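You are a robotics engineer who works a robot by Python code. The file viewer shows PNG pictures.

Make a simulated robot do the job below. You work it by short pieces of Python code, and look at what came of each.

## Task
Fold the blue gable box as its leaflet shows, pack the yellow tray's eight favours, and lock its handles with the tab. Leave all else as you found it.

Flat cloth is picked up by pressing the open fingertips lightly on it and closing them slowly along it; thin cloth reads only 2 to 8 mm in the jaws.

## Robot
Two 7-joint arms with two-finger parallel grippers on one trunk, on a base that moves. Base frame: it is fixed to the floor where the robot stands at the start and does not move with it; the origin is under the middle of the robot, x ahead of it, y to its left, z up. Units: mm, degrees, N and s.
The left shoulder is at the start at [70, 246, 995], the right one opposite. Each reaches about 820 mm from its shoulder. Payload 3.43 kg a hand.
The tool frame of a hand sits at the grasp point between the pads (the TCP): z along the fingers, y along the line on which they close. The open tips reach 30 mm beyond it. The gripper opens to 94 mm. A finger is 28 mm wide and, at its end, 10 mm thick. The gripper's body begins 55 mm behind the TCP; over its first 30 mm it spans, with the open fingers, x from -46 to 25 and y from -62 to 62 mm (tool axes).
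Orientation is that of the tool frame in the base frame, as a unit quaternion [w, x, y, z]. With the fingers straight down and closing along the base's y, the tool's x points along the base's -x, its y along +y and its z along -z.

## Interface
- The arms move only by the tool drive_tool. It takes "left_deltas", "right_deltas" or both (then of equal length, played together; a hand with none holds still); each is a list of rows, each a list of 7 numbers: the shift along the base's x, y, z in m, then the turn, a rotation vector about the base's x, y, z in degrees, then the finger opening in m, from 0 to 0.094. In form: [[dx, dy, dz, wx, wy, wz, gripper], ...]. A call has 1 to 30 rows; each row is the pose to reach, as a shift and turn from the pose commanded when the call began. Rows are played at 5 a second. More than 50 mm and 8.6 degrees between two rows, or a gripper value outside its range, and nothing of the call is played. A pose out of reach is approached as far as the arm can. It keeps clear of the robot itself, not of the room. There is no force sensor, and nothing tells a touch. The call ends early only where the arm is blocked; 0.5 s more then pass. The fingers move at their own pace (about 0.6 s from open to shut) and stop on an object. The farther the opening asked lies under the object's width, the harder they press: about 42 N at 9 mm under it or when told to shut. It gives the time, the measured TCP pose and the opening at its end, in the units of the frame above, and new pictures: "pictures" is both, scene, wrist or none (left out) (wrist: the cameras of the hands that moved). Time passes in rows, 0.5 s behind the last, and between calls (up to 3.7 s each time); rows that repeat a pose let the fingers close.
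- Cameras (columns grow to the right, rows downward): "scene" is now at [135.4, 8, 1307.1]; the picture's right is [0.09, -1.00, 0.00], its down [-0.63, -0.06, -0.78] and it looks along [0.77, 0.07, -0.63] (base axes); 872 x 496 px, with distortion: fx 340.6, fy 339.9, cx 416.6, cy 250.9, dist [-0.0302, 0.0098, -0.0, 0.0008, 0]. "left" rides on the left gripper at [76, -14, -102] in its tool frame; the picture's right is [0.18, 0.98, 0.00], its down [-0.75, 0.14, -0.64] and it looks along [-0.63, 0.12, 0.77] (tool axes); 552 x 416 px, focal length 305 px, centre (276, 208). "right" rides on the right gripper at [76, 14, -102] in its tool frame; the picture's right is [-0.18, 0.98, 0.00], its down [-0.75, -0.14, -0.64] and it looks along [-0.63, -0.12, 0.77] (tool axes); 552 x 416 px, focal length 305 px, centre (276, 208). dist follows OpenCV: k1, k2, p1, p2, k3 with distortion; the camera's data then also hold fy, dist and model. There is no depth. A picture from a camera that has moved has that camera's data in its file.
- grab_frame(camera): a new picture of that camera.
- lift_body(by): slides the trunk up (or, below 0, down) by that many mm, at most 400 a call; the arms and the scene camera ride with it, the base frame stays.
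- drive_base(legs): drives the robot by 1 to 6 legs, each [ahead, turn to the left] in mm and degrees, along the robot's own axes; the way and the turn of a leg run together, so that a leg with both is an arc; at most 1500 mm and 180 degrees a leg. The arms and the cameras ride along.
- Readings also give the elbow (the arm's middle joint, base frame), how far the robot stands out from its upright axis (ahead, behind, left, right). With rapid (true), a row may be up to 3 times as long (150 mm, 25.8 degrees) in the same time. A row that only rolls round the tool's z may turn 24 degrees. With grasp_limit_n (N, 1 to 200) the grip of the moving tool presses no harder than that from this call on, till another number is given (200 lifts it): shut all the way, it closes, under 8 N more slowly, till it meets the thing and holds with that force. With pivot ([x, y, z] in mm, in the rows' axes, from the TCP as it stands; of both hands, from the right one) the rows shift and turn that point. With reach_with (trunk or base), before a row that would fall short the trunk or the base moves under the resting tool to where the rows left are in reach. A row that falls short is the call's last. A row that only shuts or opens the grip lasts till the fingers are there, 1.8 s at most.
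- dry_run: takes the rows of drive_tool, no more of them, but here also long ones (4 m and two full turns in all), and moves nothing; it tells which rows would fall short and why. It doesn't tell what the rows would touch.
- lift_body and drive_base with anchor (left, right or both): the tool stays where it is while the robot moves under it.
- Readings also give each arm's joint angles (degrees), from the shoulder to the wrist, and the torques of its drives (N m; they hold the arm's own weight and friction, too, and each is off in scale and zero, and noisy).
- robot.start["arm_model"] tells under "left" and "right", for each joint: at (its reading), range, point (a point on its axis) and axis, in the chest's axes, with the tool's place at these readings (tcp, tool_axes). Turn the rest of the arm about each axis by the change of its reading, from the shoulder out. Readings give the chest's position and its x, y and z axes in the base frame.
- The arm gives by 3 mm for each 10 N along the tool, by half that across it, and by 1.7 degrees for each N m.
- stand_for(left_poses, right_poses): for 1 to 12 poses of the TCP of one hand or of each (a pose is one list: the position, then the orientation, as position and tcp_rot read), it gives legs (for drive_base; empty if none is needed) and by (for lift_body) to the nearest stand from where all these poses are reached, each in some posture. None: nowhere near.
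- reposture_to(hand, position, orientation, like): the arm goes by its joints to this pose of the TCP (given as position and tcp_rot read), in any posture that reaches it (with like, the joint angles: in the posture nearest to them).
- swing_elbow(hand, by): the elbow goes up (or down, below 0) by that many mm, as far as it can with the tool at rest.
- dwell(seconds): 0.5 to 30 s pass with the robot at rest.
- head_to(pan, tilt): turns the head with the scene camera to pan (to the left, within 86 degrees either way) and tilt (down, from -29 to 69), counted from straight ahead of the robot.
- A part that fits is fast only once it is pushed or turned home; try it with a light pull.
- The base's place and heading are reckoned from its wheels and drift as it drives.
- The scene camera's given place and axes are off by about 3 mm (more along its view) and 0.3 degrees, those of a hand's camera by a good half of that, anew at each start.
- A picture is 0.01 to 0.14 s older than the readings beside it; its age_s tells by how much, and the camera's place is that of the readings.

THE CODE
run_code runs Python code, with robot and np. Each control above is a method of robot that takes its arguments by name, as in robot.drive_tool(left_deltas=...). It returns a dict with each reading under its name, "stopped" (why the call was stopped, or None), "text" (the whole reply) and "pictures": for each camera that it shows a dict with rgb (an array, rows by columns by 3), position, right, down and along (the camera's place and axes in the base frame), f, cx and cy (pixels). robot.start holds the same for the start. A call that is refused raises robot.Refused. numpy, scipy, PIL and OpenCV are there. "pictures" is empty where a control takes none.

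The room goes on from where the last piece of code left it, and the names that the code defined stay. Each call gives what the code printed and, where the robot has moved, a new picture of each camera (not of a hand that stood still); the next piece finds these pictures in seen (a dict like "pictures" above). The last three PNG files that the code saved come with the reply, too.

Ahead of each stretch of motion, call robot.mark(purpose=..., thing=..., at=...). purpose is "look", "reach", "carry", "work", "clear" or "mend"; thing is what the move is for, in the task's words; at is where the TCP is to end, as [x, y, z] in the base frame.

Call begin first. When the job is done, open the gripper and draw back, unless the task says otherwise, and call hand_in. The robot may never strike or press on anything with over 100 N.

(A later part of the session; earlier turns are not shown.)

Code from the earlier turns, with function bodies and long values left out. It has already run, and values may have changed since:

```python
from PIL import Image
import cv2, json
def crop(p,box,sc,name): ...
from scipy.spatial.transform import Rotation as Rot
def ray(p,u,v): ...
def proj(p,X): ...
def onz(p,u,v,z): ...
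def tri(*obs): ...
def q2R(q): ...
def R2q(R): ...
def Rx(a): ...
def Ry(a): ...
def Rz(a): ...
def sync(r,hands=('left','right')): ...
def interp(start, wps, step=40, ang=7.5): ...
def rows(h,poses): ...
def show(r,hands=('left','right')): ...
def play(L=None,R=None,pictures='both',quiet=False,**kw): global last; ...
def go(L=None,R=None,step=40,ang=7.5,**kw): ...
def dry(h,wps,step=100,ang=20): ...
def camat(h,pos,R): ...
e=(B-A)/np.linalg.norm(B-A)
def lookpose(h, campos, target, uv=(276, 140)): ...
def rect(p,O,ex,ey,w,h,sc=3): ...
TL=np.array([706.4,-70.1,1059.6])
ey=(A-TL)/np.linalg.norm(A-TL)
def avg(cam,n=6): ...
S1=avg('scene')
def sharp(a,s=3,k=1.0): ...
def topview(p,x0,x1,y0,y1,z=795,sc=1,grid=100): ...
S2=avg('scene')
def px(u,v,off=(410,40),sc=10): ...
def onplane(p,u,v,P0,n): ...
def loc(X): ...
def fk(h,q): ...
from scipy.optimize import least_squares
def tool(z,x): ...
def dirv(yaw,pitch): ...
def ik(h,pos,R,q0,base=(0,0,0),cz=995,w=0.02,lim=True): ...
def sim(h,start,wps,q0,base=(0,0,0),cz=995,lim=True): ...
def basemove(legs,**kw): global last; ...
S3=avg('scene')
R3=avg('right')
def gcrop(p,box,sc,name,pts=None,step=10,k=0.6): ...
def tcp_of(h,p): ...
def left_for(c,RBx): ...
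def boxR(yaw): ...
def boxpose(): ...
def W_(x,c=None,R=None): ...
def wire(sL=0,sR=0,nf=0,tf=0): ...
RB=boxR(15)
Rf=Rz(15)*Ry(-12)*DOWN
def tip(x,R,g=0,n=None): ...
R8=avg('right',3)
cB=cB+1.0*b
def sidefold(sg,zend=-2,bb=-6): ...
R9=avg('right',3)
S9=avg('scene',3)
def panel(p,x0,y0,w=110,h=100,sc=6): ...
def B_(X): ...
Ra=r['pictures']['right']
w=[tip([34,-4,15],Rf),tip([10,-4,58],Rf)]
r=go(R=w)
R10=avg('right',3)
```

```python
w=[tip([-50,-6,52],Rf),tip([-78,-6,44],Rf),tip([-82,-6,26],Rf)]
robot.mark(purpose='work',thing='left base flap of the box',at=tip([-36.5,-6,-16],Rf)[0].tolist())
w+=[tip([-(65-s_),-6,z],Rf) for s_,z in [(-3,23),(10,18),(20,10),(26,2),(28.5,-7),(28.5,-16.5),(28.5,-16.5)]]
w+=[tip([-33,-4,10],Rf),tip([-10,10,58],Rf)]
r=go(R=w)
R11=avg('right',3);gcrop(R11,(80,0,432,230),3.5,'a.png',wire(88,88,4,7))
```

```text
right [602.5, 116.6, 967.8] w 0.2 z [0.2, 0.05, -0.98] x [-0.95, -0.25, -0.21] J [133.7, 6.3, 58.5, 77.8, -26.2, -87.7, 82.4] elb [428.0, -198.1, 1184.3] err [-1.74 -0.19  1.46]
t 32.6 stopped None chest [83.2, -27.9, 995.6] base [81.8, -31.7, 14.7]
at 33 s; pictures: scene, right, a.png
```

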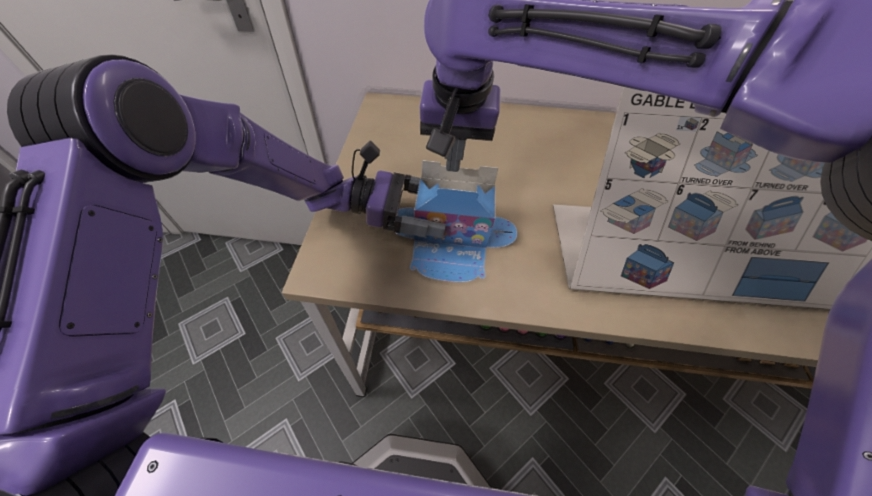

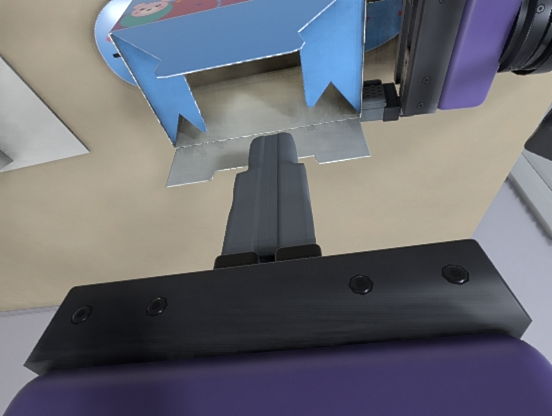

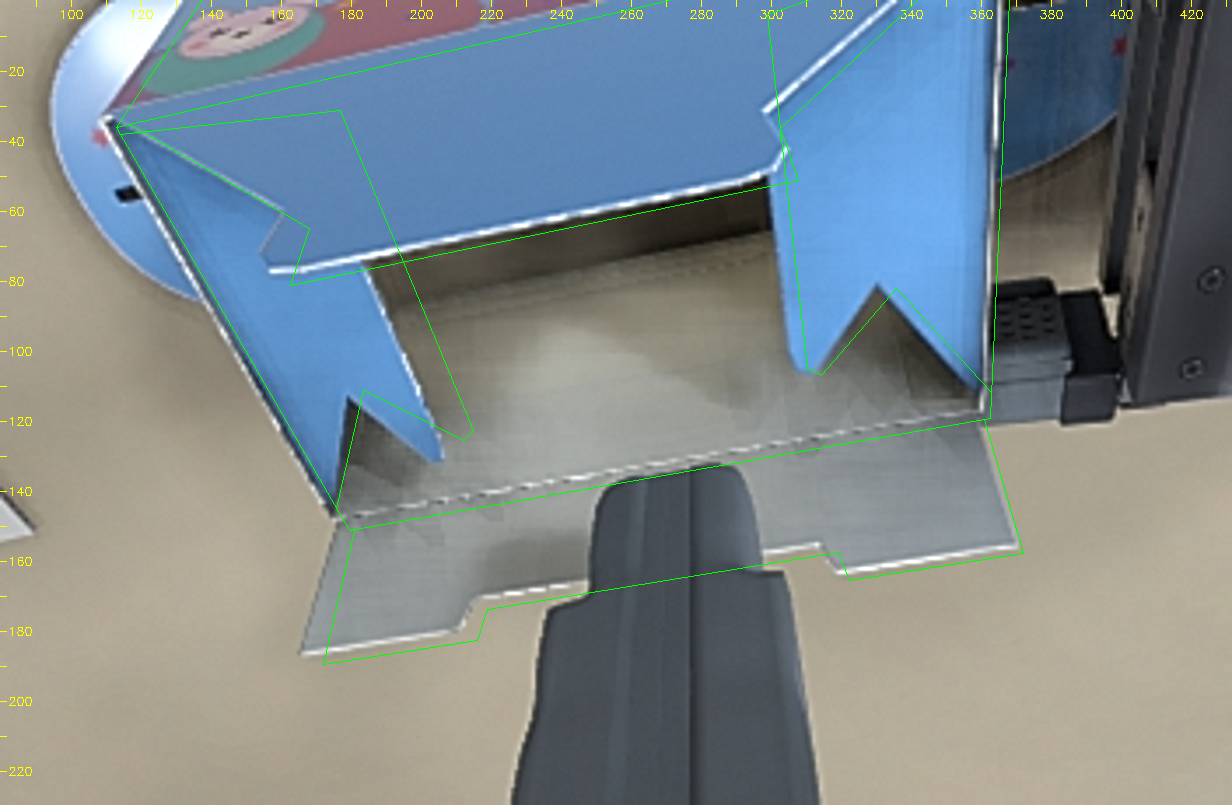

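```python
w=[tip([0,45,56],Rf),tip([0,60,42],Rf),tip([0,58,28],Rf)]
w+=[tip([0,bb,z],Rf) for bb,z in [(44,24),(33,16),(20,8),(11,2),(7,-7)]]
robot.mark(purpose='work',thing='notched base flap of the box',at=w[-1][0].tolist())
r=go(R=w)
R12=avg('right',3);L12=avg('left',3);S12=avg('scene',3)
gcrop(L12,(100,0,480,260),3.5,'a.png');gcrop(S12,(380,120,560,270),6,'b.png')
```

```text
right [604.3, 108.7, 900.3] w 0.2 z [0.21, 0.05, -0.98] x [-0.94, -0.25, -0.21] J [130.0, 7.9, 55.5, 85.0, -35.0, -77.9, 83.1] elb [442.7, -208.3, 1171.6] err [ 0.37  2.35 -1.04]
t 35.0 stopped None chest [83.7, -27.9, 995.3] base [81.8, -31.7, 14.7]
at 35 s; pictures: scene, right, a.png, b.png
```

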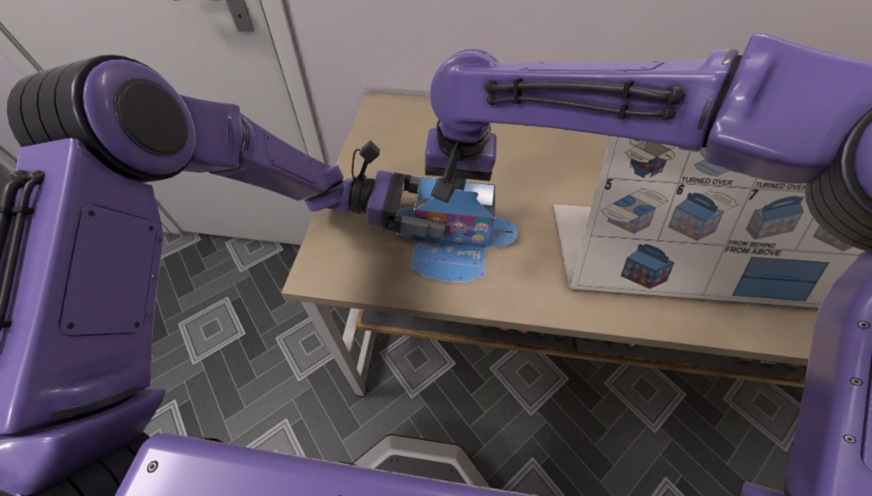

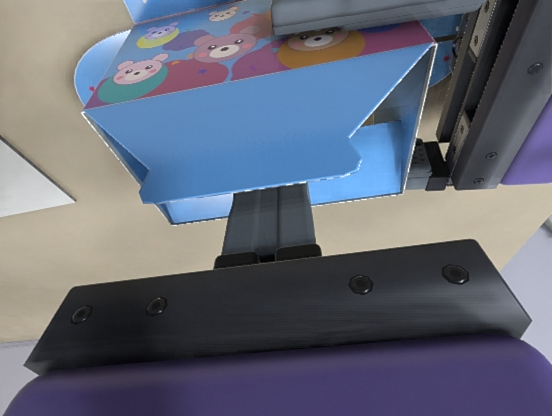

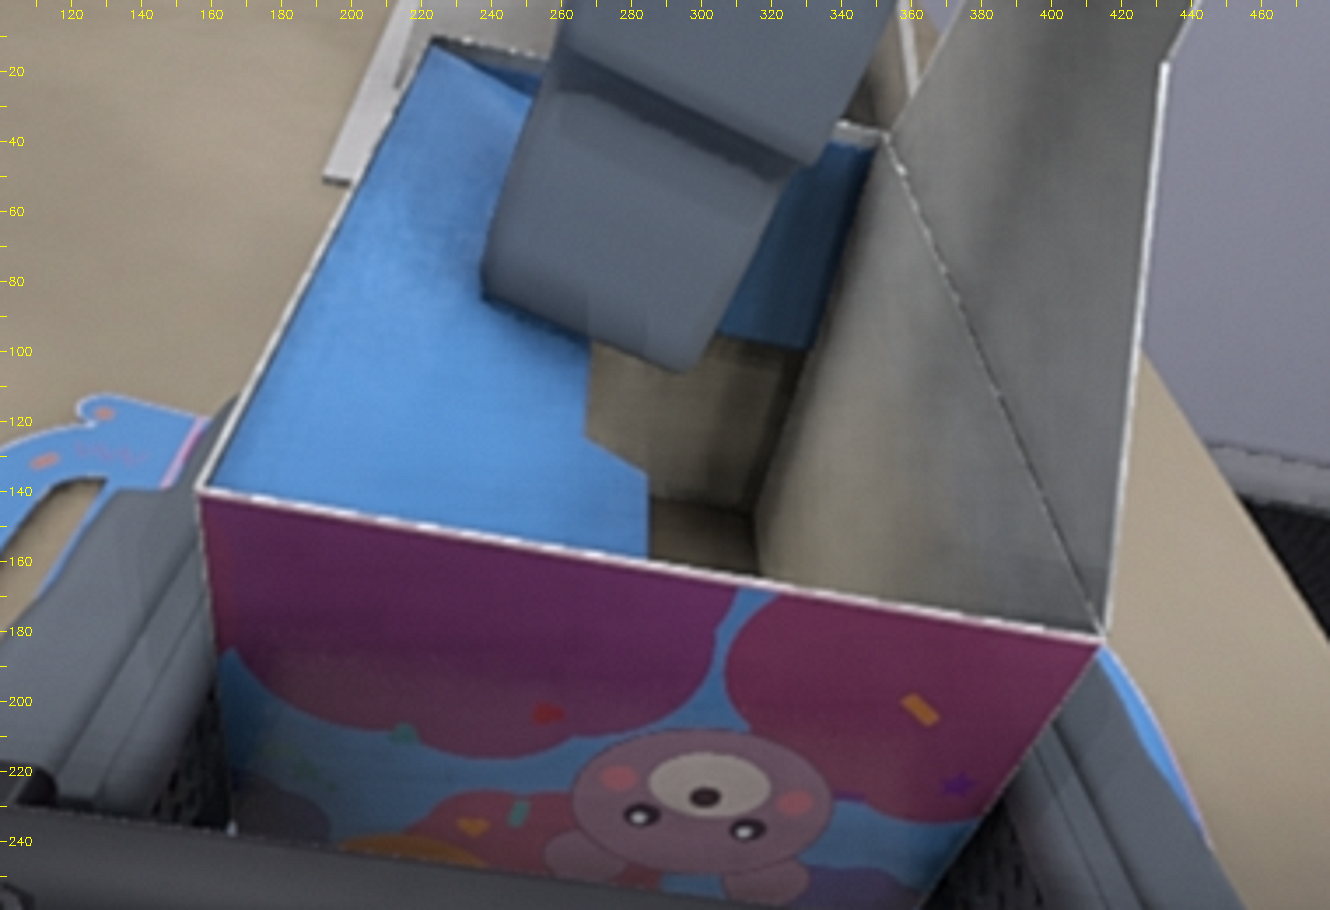

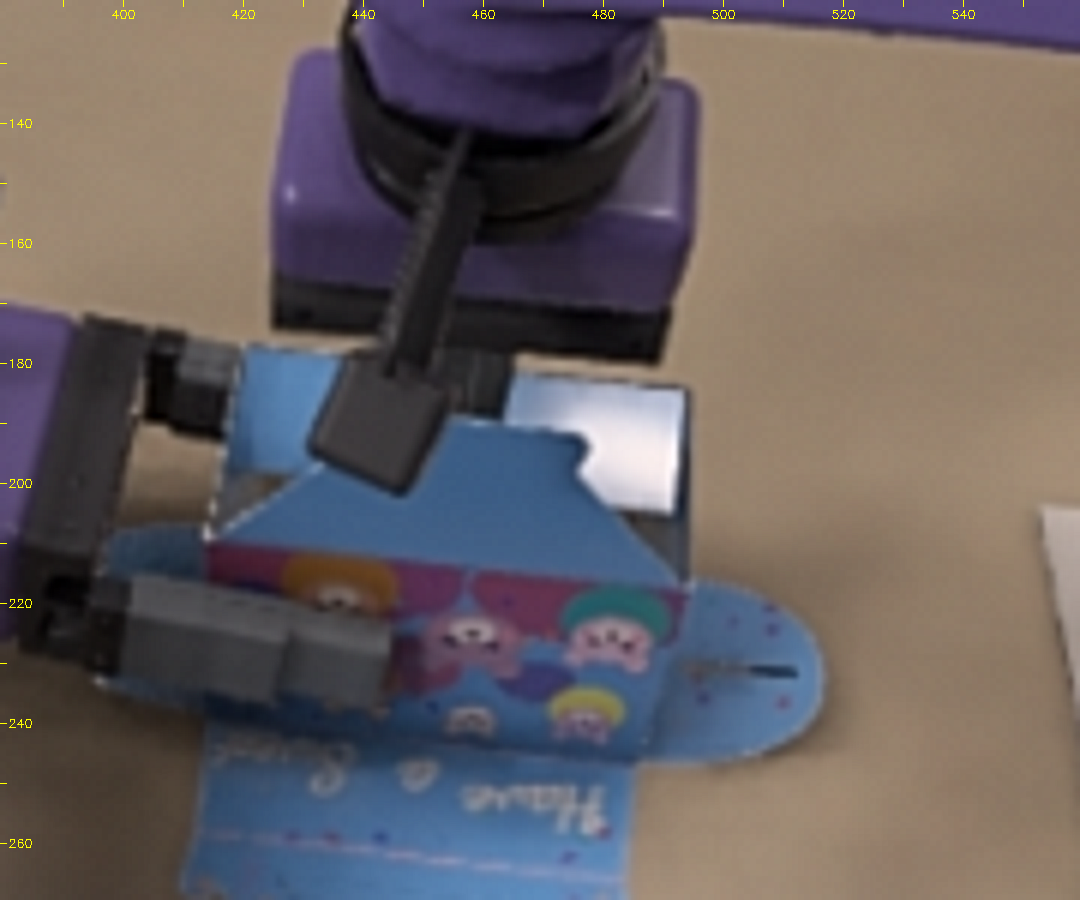

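```python
w=[tip([0,4,20],Rf),tip([0,-2,56],Rf),tip([0,-35,64],Rf),tip([0,-60,56],Rf),tip([0,-58,38],Rf)]
robot.mark(purpose='reach',thing='tongue flap of the box',at=w[-1][0].tolist())
r=go(R=w)
R13=avg('right',3);L13=avg('left',3);S13=avg('scene',3)
# box corners in the left camera give the box's place in that view
cBL=None
gcrop(L13,(100,0,480,260),3.5,'a.png');gcrop(S13,(380,120,560,270),6,'b.png')
```

```text
right [541.3, 92.0, 945.9] w 0.2 z [0.2, 0.05, -0.98] x [-0.95, -0.25, -0.21] J [140.2, 12.1, 58.6, 96.7, -29.4, -81.0, 89.3] elb [412.6, -233.2, 1205.0] err [ 0.16  2.47 -0.44]
t 36.5 stopped None chest [82.6, -27.1, 993.9] base [81.8, -31.7, 14.7]
at 37 s; pictures: scene, right, a.png, b.png
```

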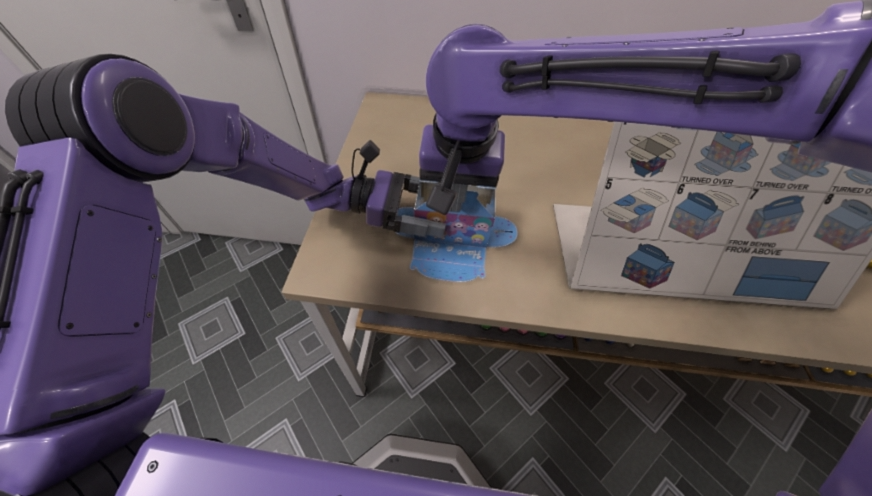

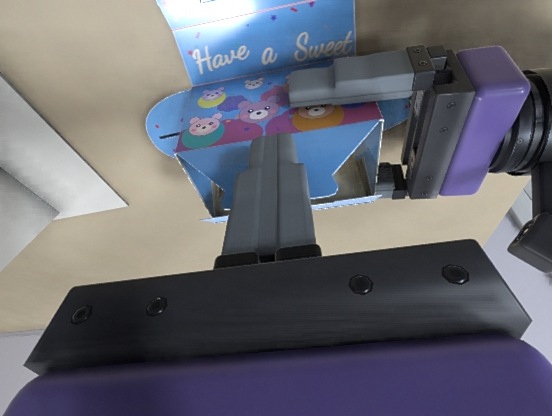

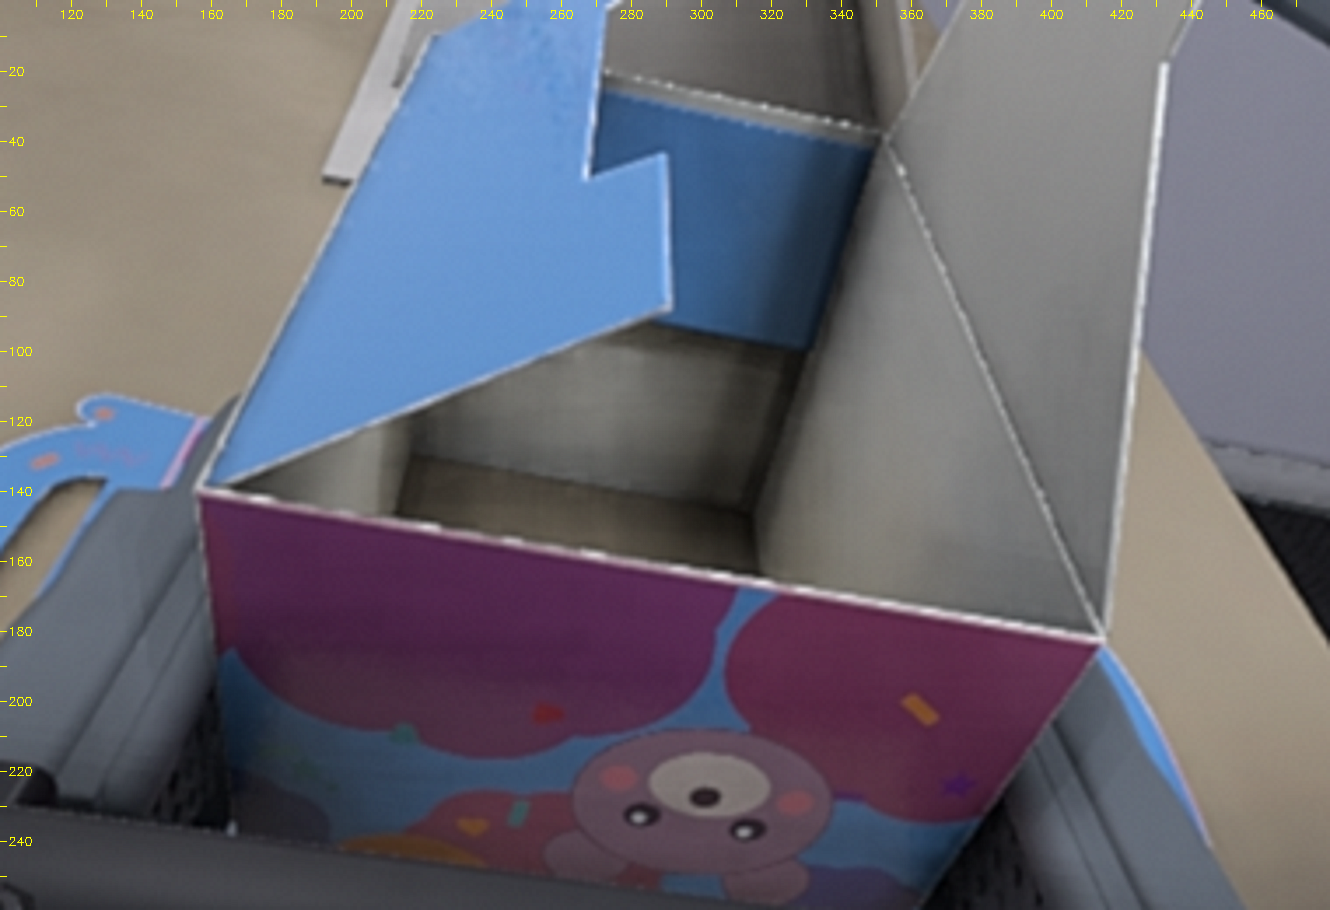

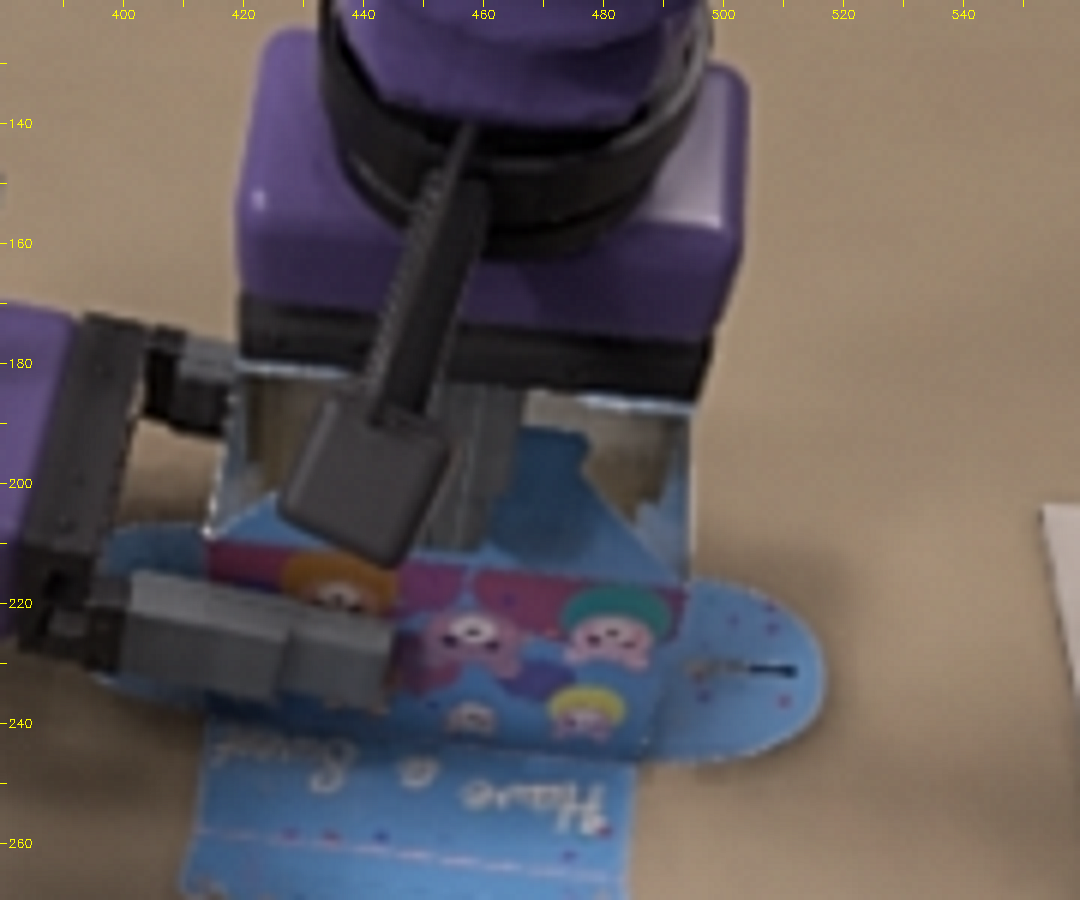

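```python
def pnp(p,X,uv,c0,R0,w=0.0):
    def f(x):
        R=Rot.from_rotvec(x[3:]/100)*R0;return np.r_[(proj(p,c0+x[:3]+R.apply(X))-uv).ravel(),w*x]
    o=least_squares(f,np.zeros(6));return c0+o.x[:3],Rot.from_rotvec(o.x[3:]/100)*R0,o.fun[:2*len(X)]
CX=np.array([[-65,40,0],[-65,-40,0],[65,-40,0],[65,40,0.]])
cL,RL,er=pnp(L13,CX,np.array([[156.5,139],[415,183],[352.5,38],[222.5,10]]),cB,RB,0.05);print(cL-cB,(RL*RB.inv()).as_rotvec(degrees=True),er)
def BL_(X): return RL.inv().apply(np.array(X)-cL)
aL,bL,zL=RL.as_matrix().T
for nm,p,q in (('ear now',L13,(291.5,87)),('ear pressed',L12,(284.5,160))): print(nm,BL_(onplane(p,*q,cL-62.5*aL,aL)))
for nm,p,q in (('earin now',L13,(290,43.5)),('notch now',L13,(267,51)),('earin pressed',L12,(284,135)),('notch pressed',L12,(267,124))): print(nm,BL_(onplane(p,*q,cL-32.5*aL,aL)))
for an in range(80,181,10):
    sn,cs=np.sin(np.radians(an)),np.cos(np.radians(an))
    print(an,proj(L13,cL+RL.apply([65-33.5*sn,-36,33.5*cs]))[0], proj(S13,W_([[65-17*sn,9,17*cs],[65-31*sn,23,31*cs]])).ravel())
gcrop(R13,(140,90,420,260),4.5,'a.png')
```

```text
[-0.75 -4.56 -0.13] [ 0.02 -0.14 -0.07] [ 0.05  0.33 -0.15 -0.53  0.93  0.87 -0.71 -0.52]
ear now [-62.5    5.26  21.57]
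ear pressed [-62.5    2.47  -1.73]
earin now [-32.5    5.43  21.75]
notch now [-32.5   12.32  18.04]
earin pressed [-32.5    0.53 -12.32]
notch pressed [-32.5    8.1   -8.75]
80 [359.82  47.64] [487.03 193.52 479.15 185.91]
90 [355.76  59.41] [486.58 194.78 478.41 188.22]
100 [351.62  69.84] [486.45 196.05 478.23 190.54]
110 [347.57  78.64] [486.62 197.3  478.6  192.81]
120 [343.74  85.6 ] [487.1  198.5  479.51 194.97]
130 [340.26  90.66] [487.87 199.6  480.91 196.95]
140 [337.19  93.83] [488.9  200.59 482.76 198.71]
150 [334.59  95.18] [490.15 201.42 485.01 200.19]
160 [332.49  94.84] [491.6  202.09 487.58 201.37]
170 [330.9   92.93] [493.2  202.56 490.41 202.2 ]
180 [329.82  89.62] [494.91 202.83 493.42 202.68]
at 37 s; pictures: a.png
```

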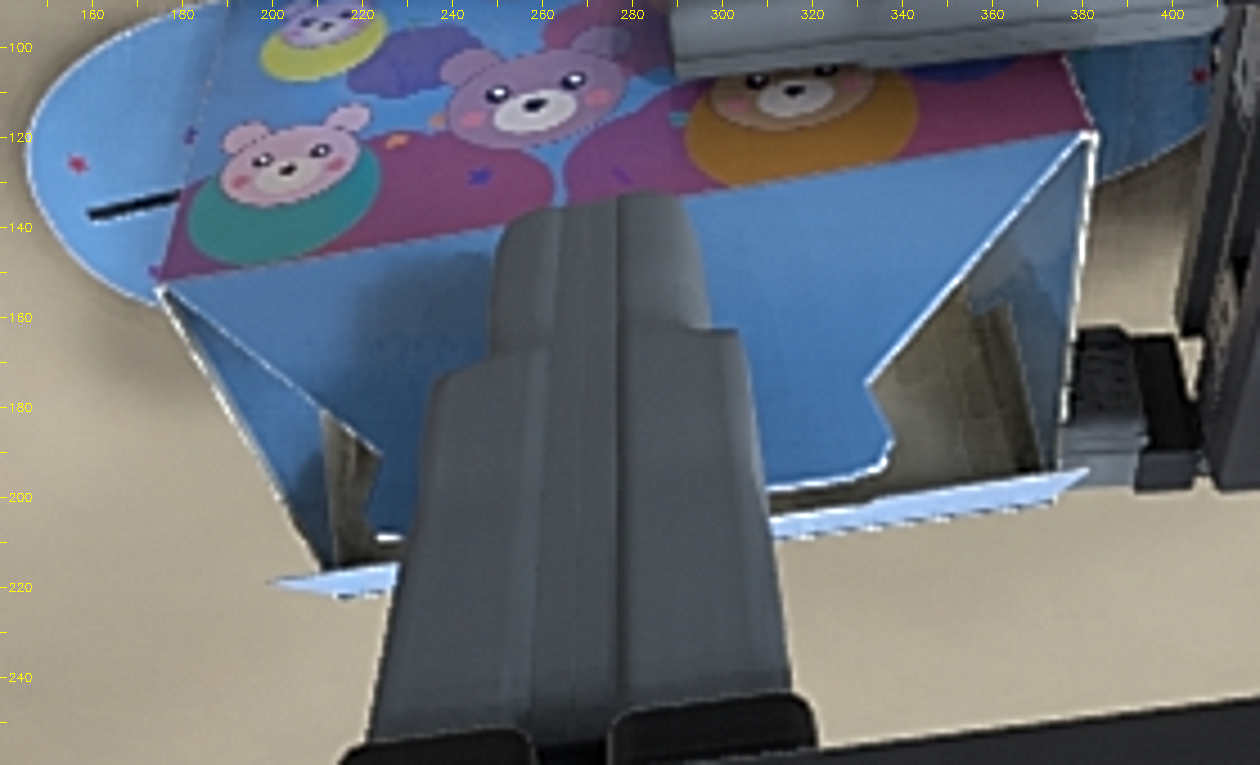

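```python
def fitang(p,c,R,pts,uv,f):
    o=least_squares(lambda x:(proj(p,c+R.apply(f(x[0],pts)))-uv).ravel(),[80.]);return o.x[0],o.fun
def sidepts(sg): return lambda an,pts:np.array([[sg*(64.5-r*np.sin(np.radians(an))),y,-1+r*np.cos(np.radians(an))] for y,r in pts])
for nm,p,cs,uv in (('R9',R9,[[403,127],[425,0],[179,51.5],[223,156.5]],[[231,128],[249,146]]),('R10',R10,[[389,130],[405.5,3.5],[160.5,55.5],[210,158.5]],[[220.5,124],[246,138]]),('R11',R11,[[361,116.5],None,[109.5,33.5],[175.5,148]],[[179.5,113],[205,131.5]])):
    idx=[i for i in range(4) if cs[i] is not None]
    c,R,er=pnp(p,CX[idx],np.array([cs[i] for i in idx],float),cB,RB,0.1)
    print(nm,fitang(p,c,R,[(9,17),(22.5,32.5)],np.array(uv),sidepts(1)))
print('left',fitang(R11,c,R,[(9,17),(22.5,32.5)],np.array([[330,80.5],[308.5,106]]),sidepts(-1)))
gcrop(L12,(200,0,380,120),7,'a.png');gcrop(L13,(200,0,380,120),7,'b.png');gcrop(R12,(300,20,460,210),6,'c.png')
```

```text
R9 (np.float64(55.37765439091641), array([-1.18,  0.03,  4.62,  3.39]))
R10 (np.float64(80.12274561414598), array([-1.17, -0.29,  0.74,  0.14]))
R11 (np.float64(67.61122279088184), array([0.78, 1.52, 4.91, 2.22]))
left (np.float64(88.25570318147513), array([ 6.14, -0.09,  3.  , -2.09]))
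at 37 s; pictures: a.png, b.png, c.png
```

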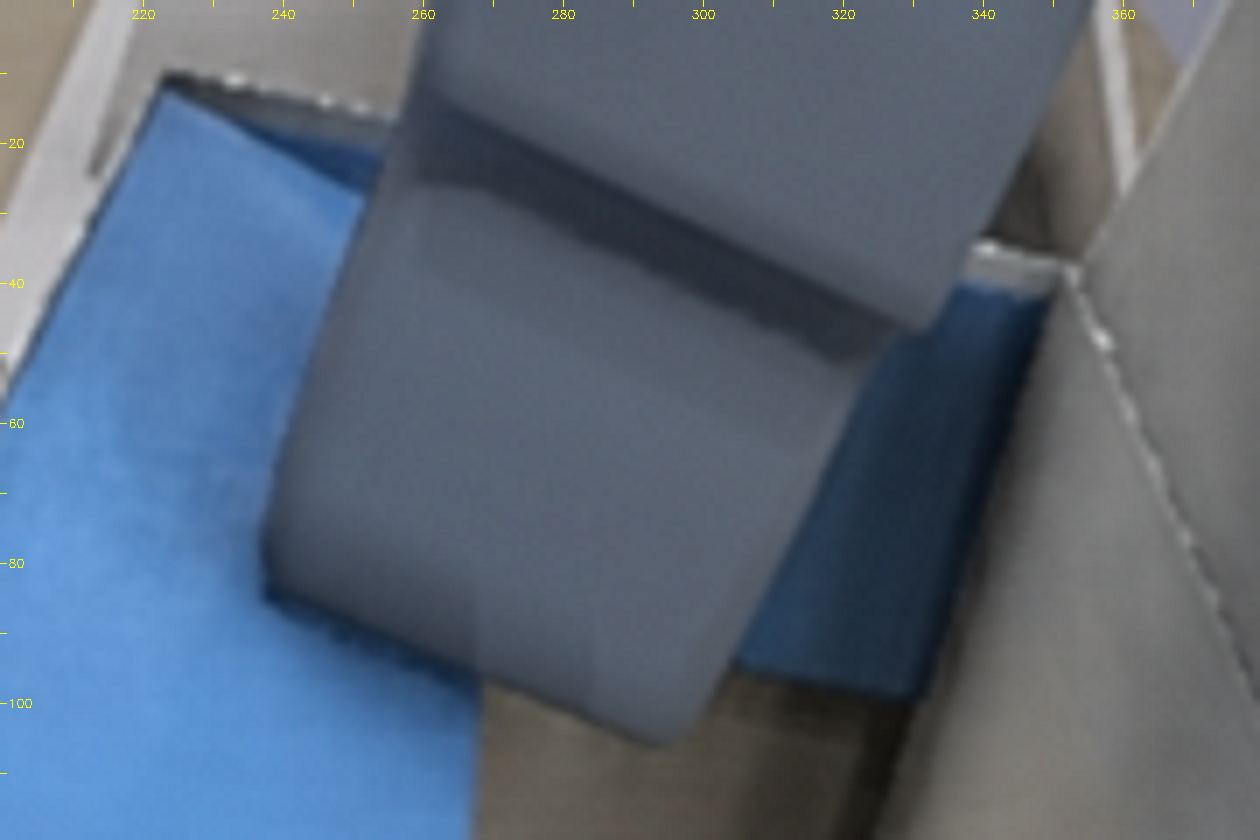

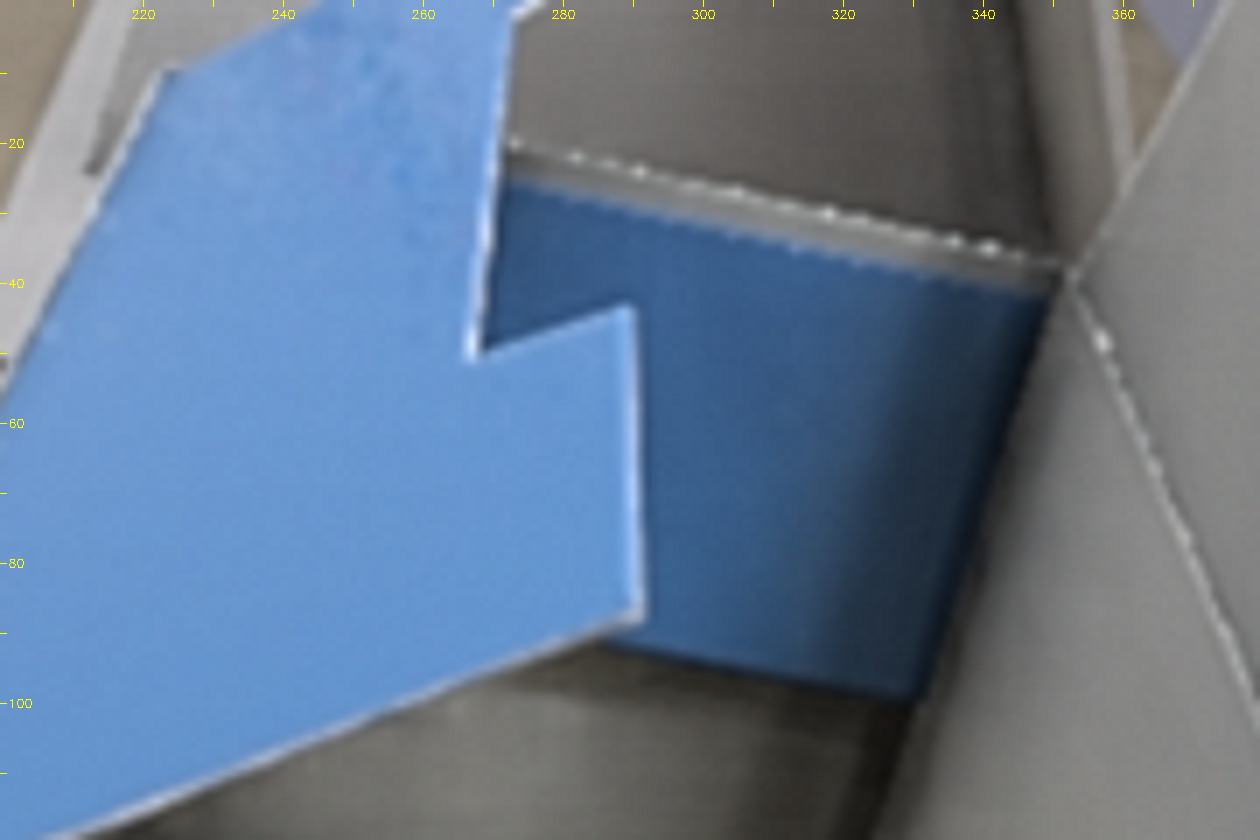

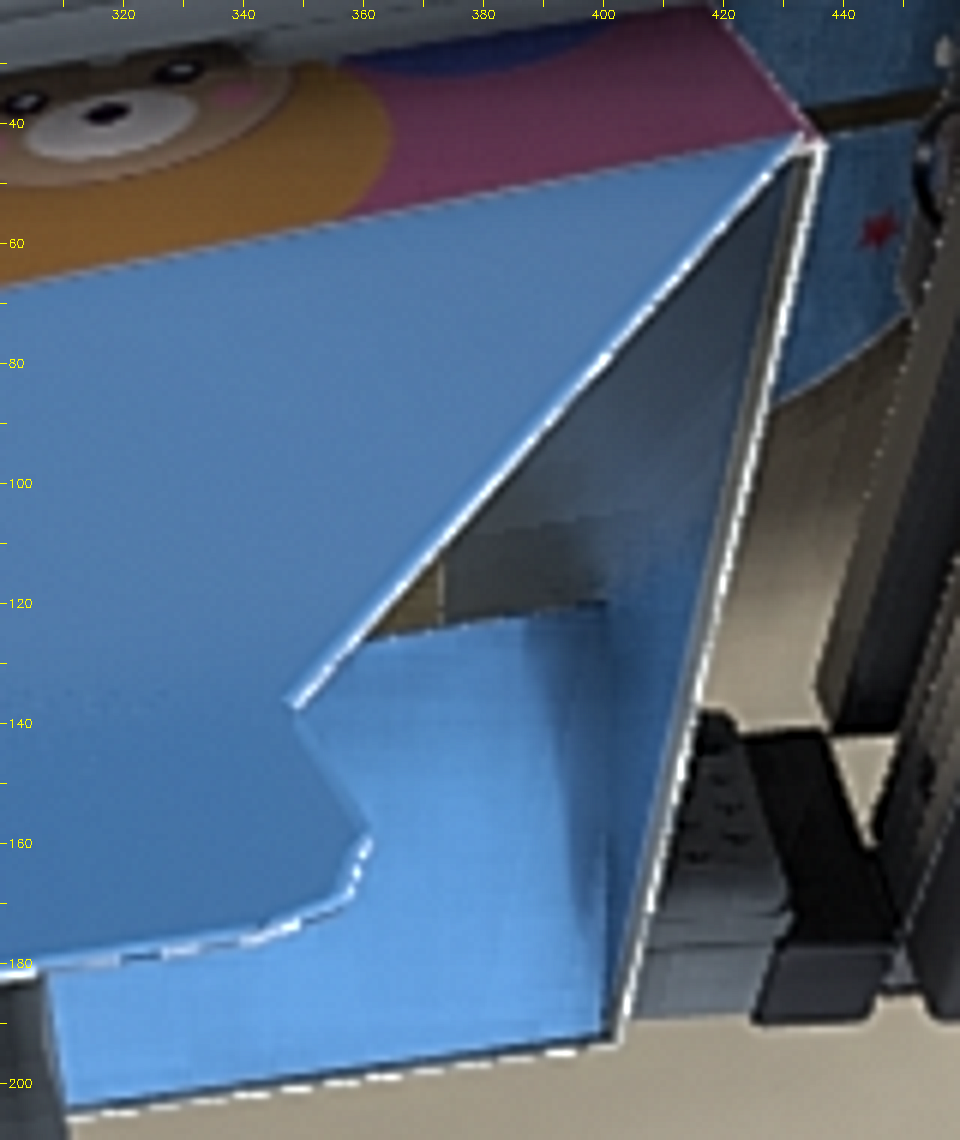

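```python
def sidewire(c,R,sg,an,dz=-1.5):
    sn,cs=np.sin(np.radians(an)),np.cos(np.radians(an))
    return c+R.apply([[sg*(64.5-(r+1.5)*sn),y,dz+(r+1.5)*cs] for y,r in ((-39,0),(-36,33),(21,33),(23,31),(9,17),(34,0))])
c13,R13r,er=pnp(R13,CX[1:3],np.array([[382.5,118.5],[175,153]]),cB,RB,0.3);print(er)
c12,R12r,er=pnp(R12,CX,np.array([[403,193],[436.5,43],[81.5,111],[171.5,224]]),cB,RB,0.3);print(er)
Rn=avg('right',4)
gcrop(Rn,(160,100,400,240),5.5,'a.png',[sidewire(c13,R13r,sg,an) for sg in(1,-1) for an in (130,160)])
gcrop(Rn,(160,100,400,240),5.5,'b.png')
gcrop(R12,(300,20,460,210),6,'c.png',[sidewire(c12,R12r,-1,an) for an in (130,160)])
```

```text
[ 0.   -0.05  0.07  0.02]
[-1.7   0.64  0.36 -0.35 -0.54 -0.38  2.07  0.5 ]
at 37 s; pictures: a.png, b.png, c.png
```

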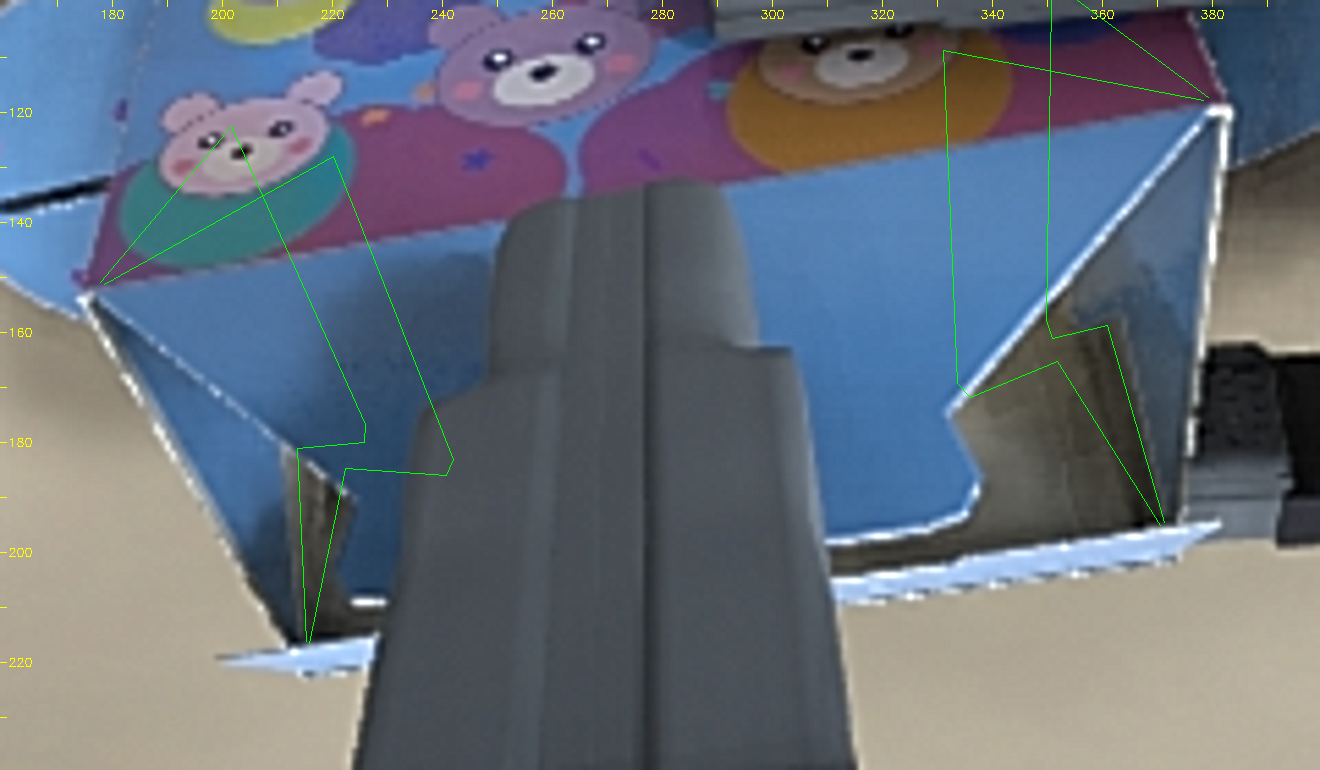

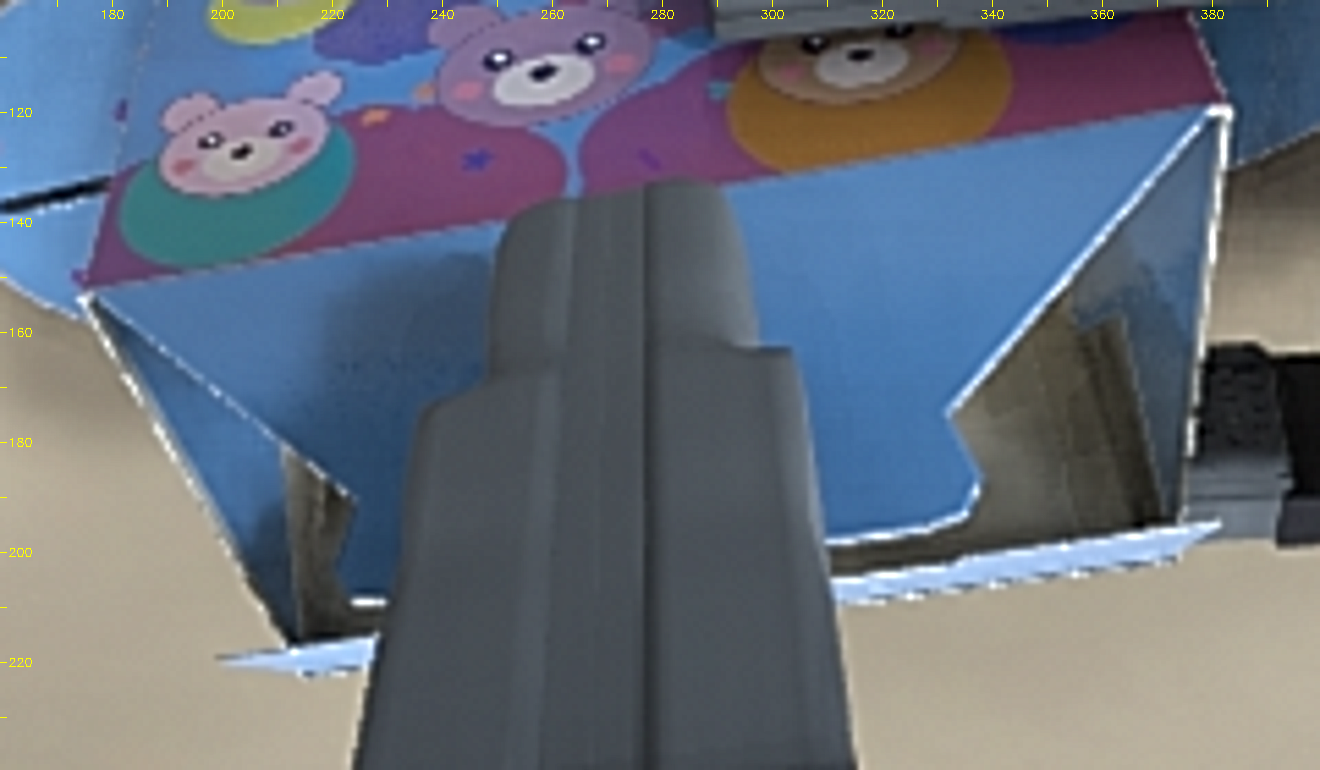

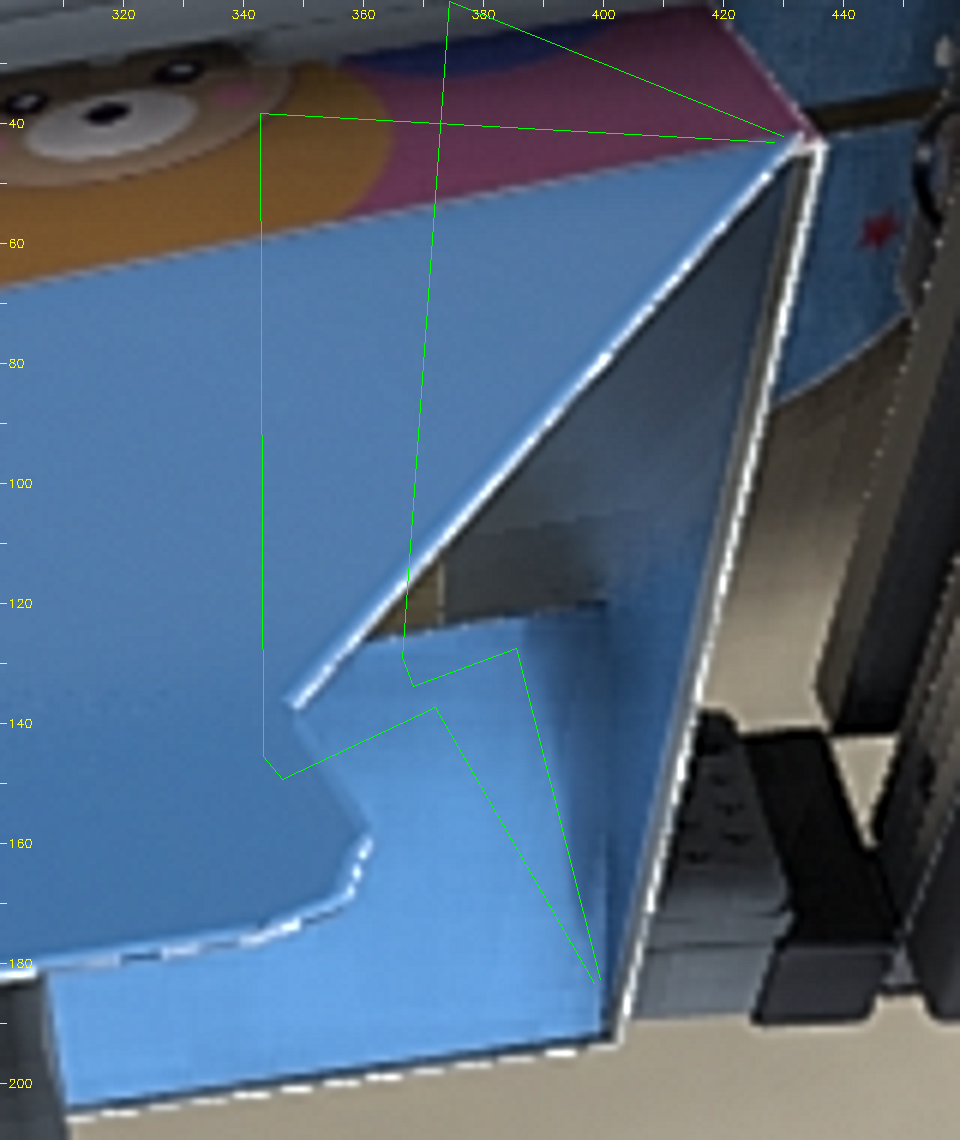

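```python
w=[tip([0,-55,60],Rf),tip([0,-15,60],Rf),tip([0,-6,36],Rf),tip([0,-7,4],Rf)]
w+=[tip([0,bb,z],Rf) for bb,z in [(-1,4),(6,11),(16,17),(27,19)]]
robot.mark(purpose='mend',thing='base flaps of the box',at=w[-1][0].tolist())
r=go(R=w)
R14=avg('right',3);L14=avg('left',3);S14=avg('scene',3)
gcrop(L14,(100,0,480,260),3.5,'a.png');gcrop(S14,(380,120,560,270),6,'b.png')
```

```text
right [625.2, 111.6, 927.5] w 0.2 z [0.2, 0.05, -0.98] x [-0.95, -0.25, -0.21] J [129.3, 6.5, 56.5, 77.2, -30.7, -83.4, 79.9] elb [444.0, -199.6, 1166.8] err [1.96 0.07 0.16]
t 39.5 stopped None chest [83.2, -29.2, 995.1] base [81.8, -31.7, 14.7]
at 40 s; pictures: scene, right, a.png, b.png
```

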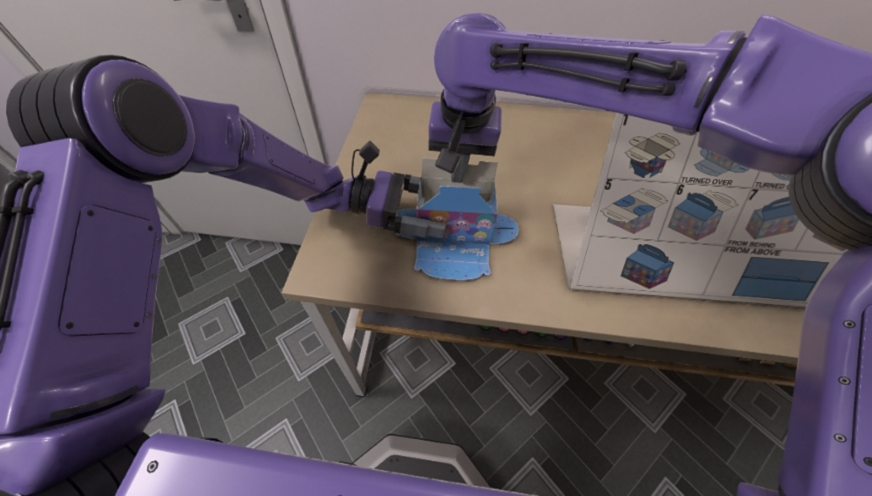

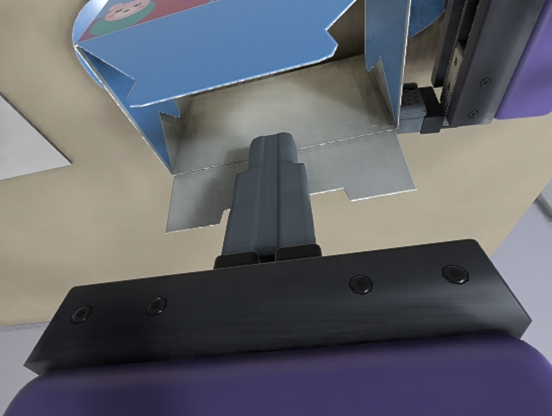

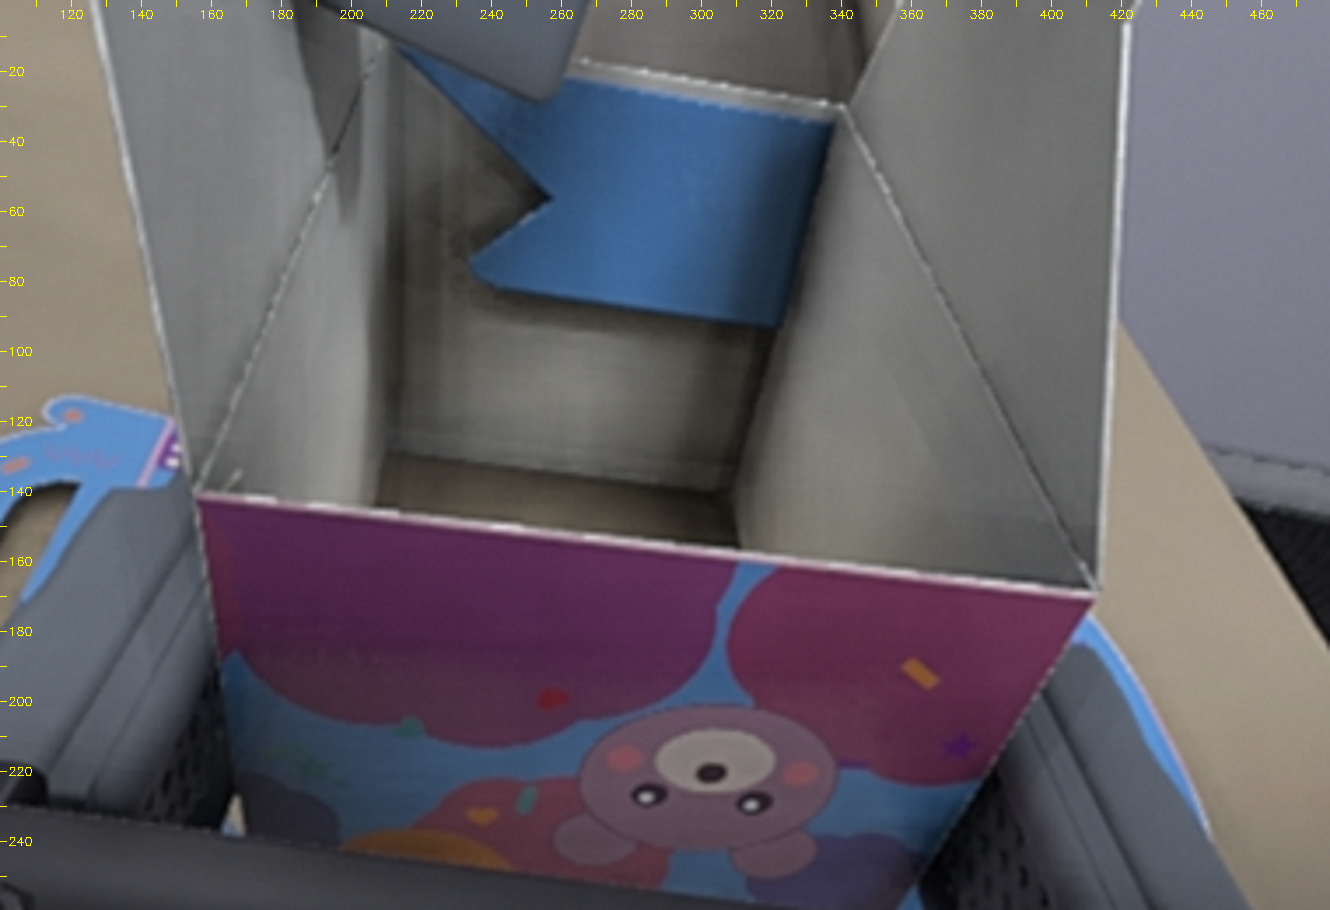

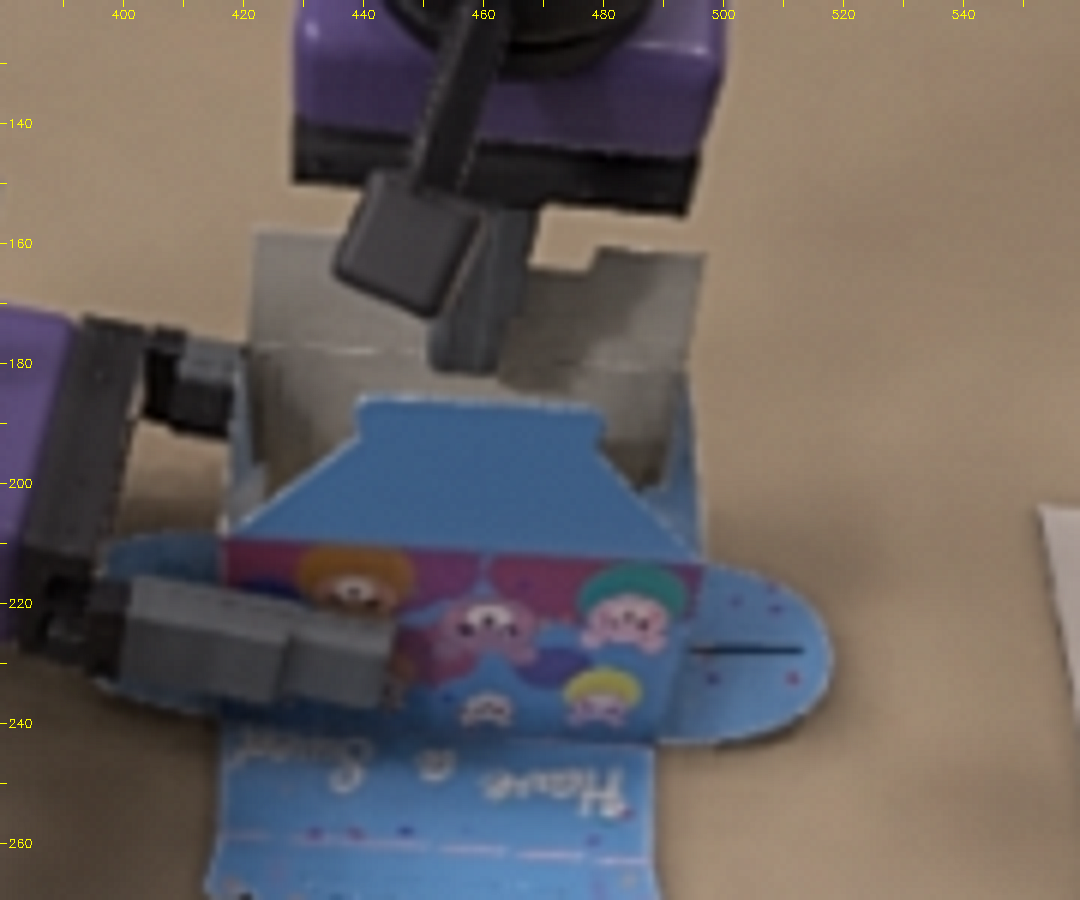

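```python
r=robot.dwell(seconds=5);last=r;show(r)
R15=avg('right',3);L15=avg('left',3)
Image.fromarray(np.vstack([np.hstack([cv2.resize(p['rgb'][0:190,60:440],None,fx=2.5,fy=2.5,interpolation=cv2.INTER_CUBIC)]) for p in (R14,R15)])).save('a.png')
gcrop(L15,(100,0,480,260),3.5,'b.png')
```

```text
left [591.3, 145.3, 847.0] w 83.8 z [0.26, -0.96, -0.12] x [0.03, -0.11, 0.99] J [123.1, 9.0, 10.6, 91.1, 103.1, -87.3, 60.0] elb [327.2, 330.4, 1128.4] err [ 0.08 -1.65  0.  ]
right [625.0, 111.8, 927.8] w 0.2 z [0.2, 0.05, -0.98] x [-0.95, -0.25, -0.21] J [129.3, 6.5, 56.5, 77.2, -30.7, -83.4, 79.9] elb [444.0, -199.6, 1166.8] err [1.76 0.27 0.46]
t 44.5 stopped None chest [83.0, -29.1, 995.2] base [81.8, -31.7, 14.7]
at 45 s; pictures: scene, a.png, b.png
```

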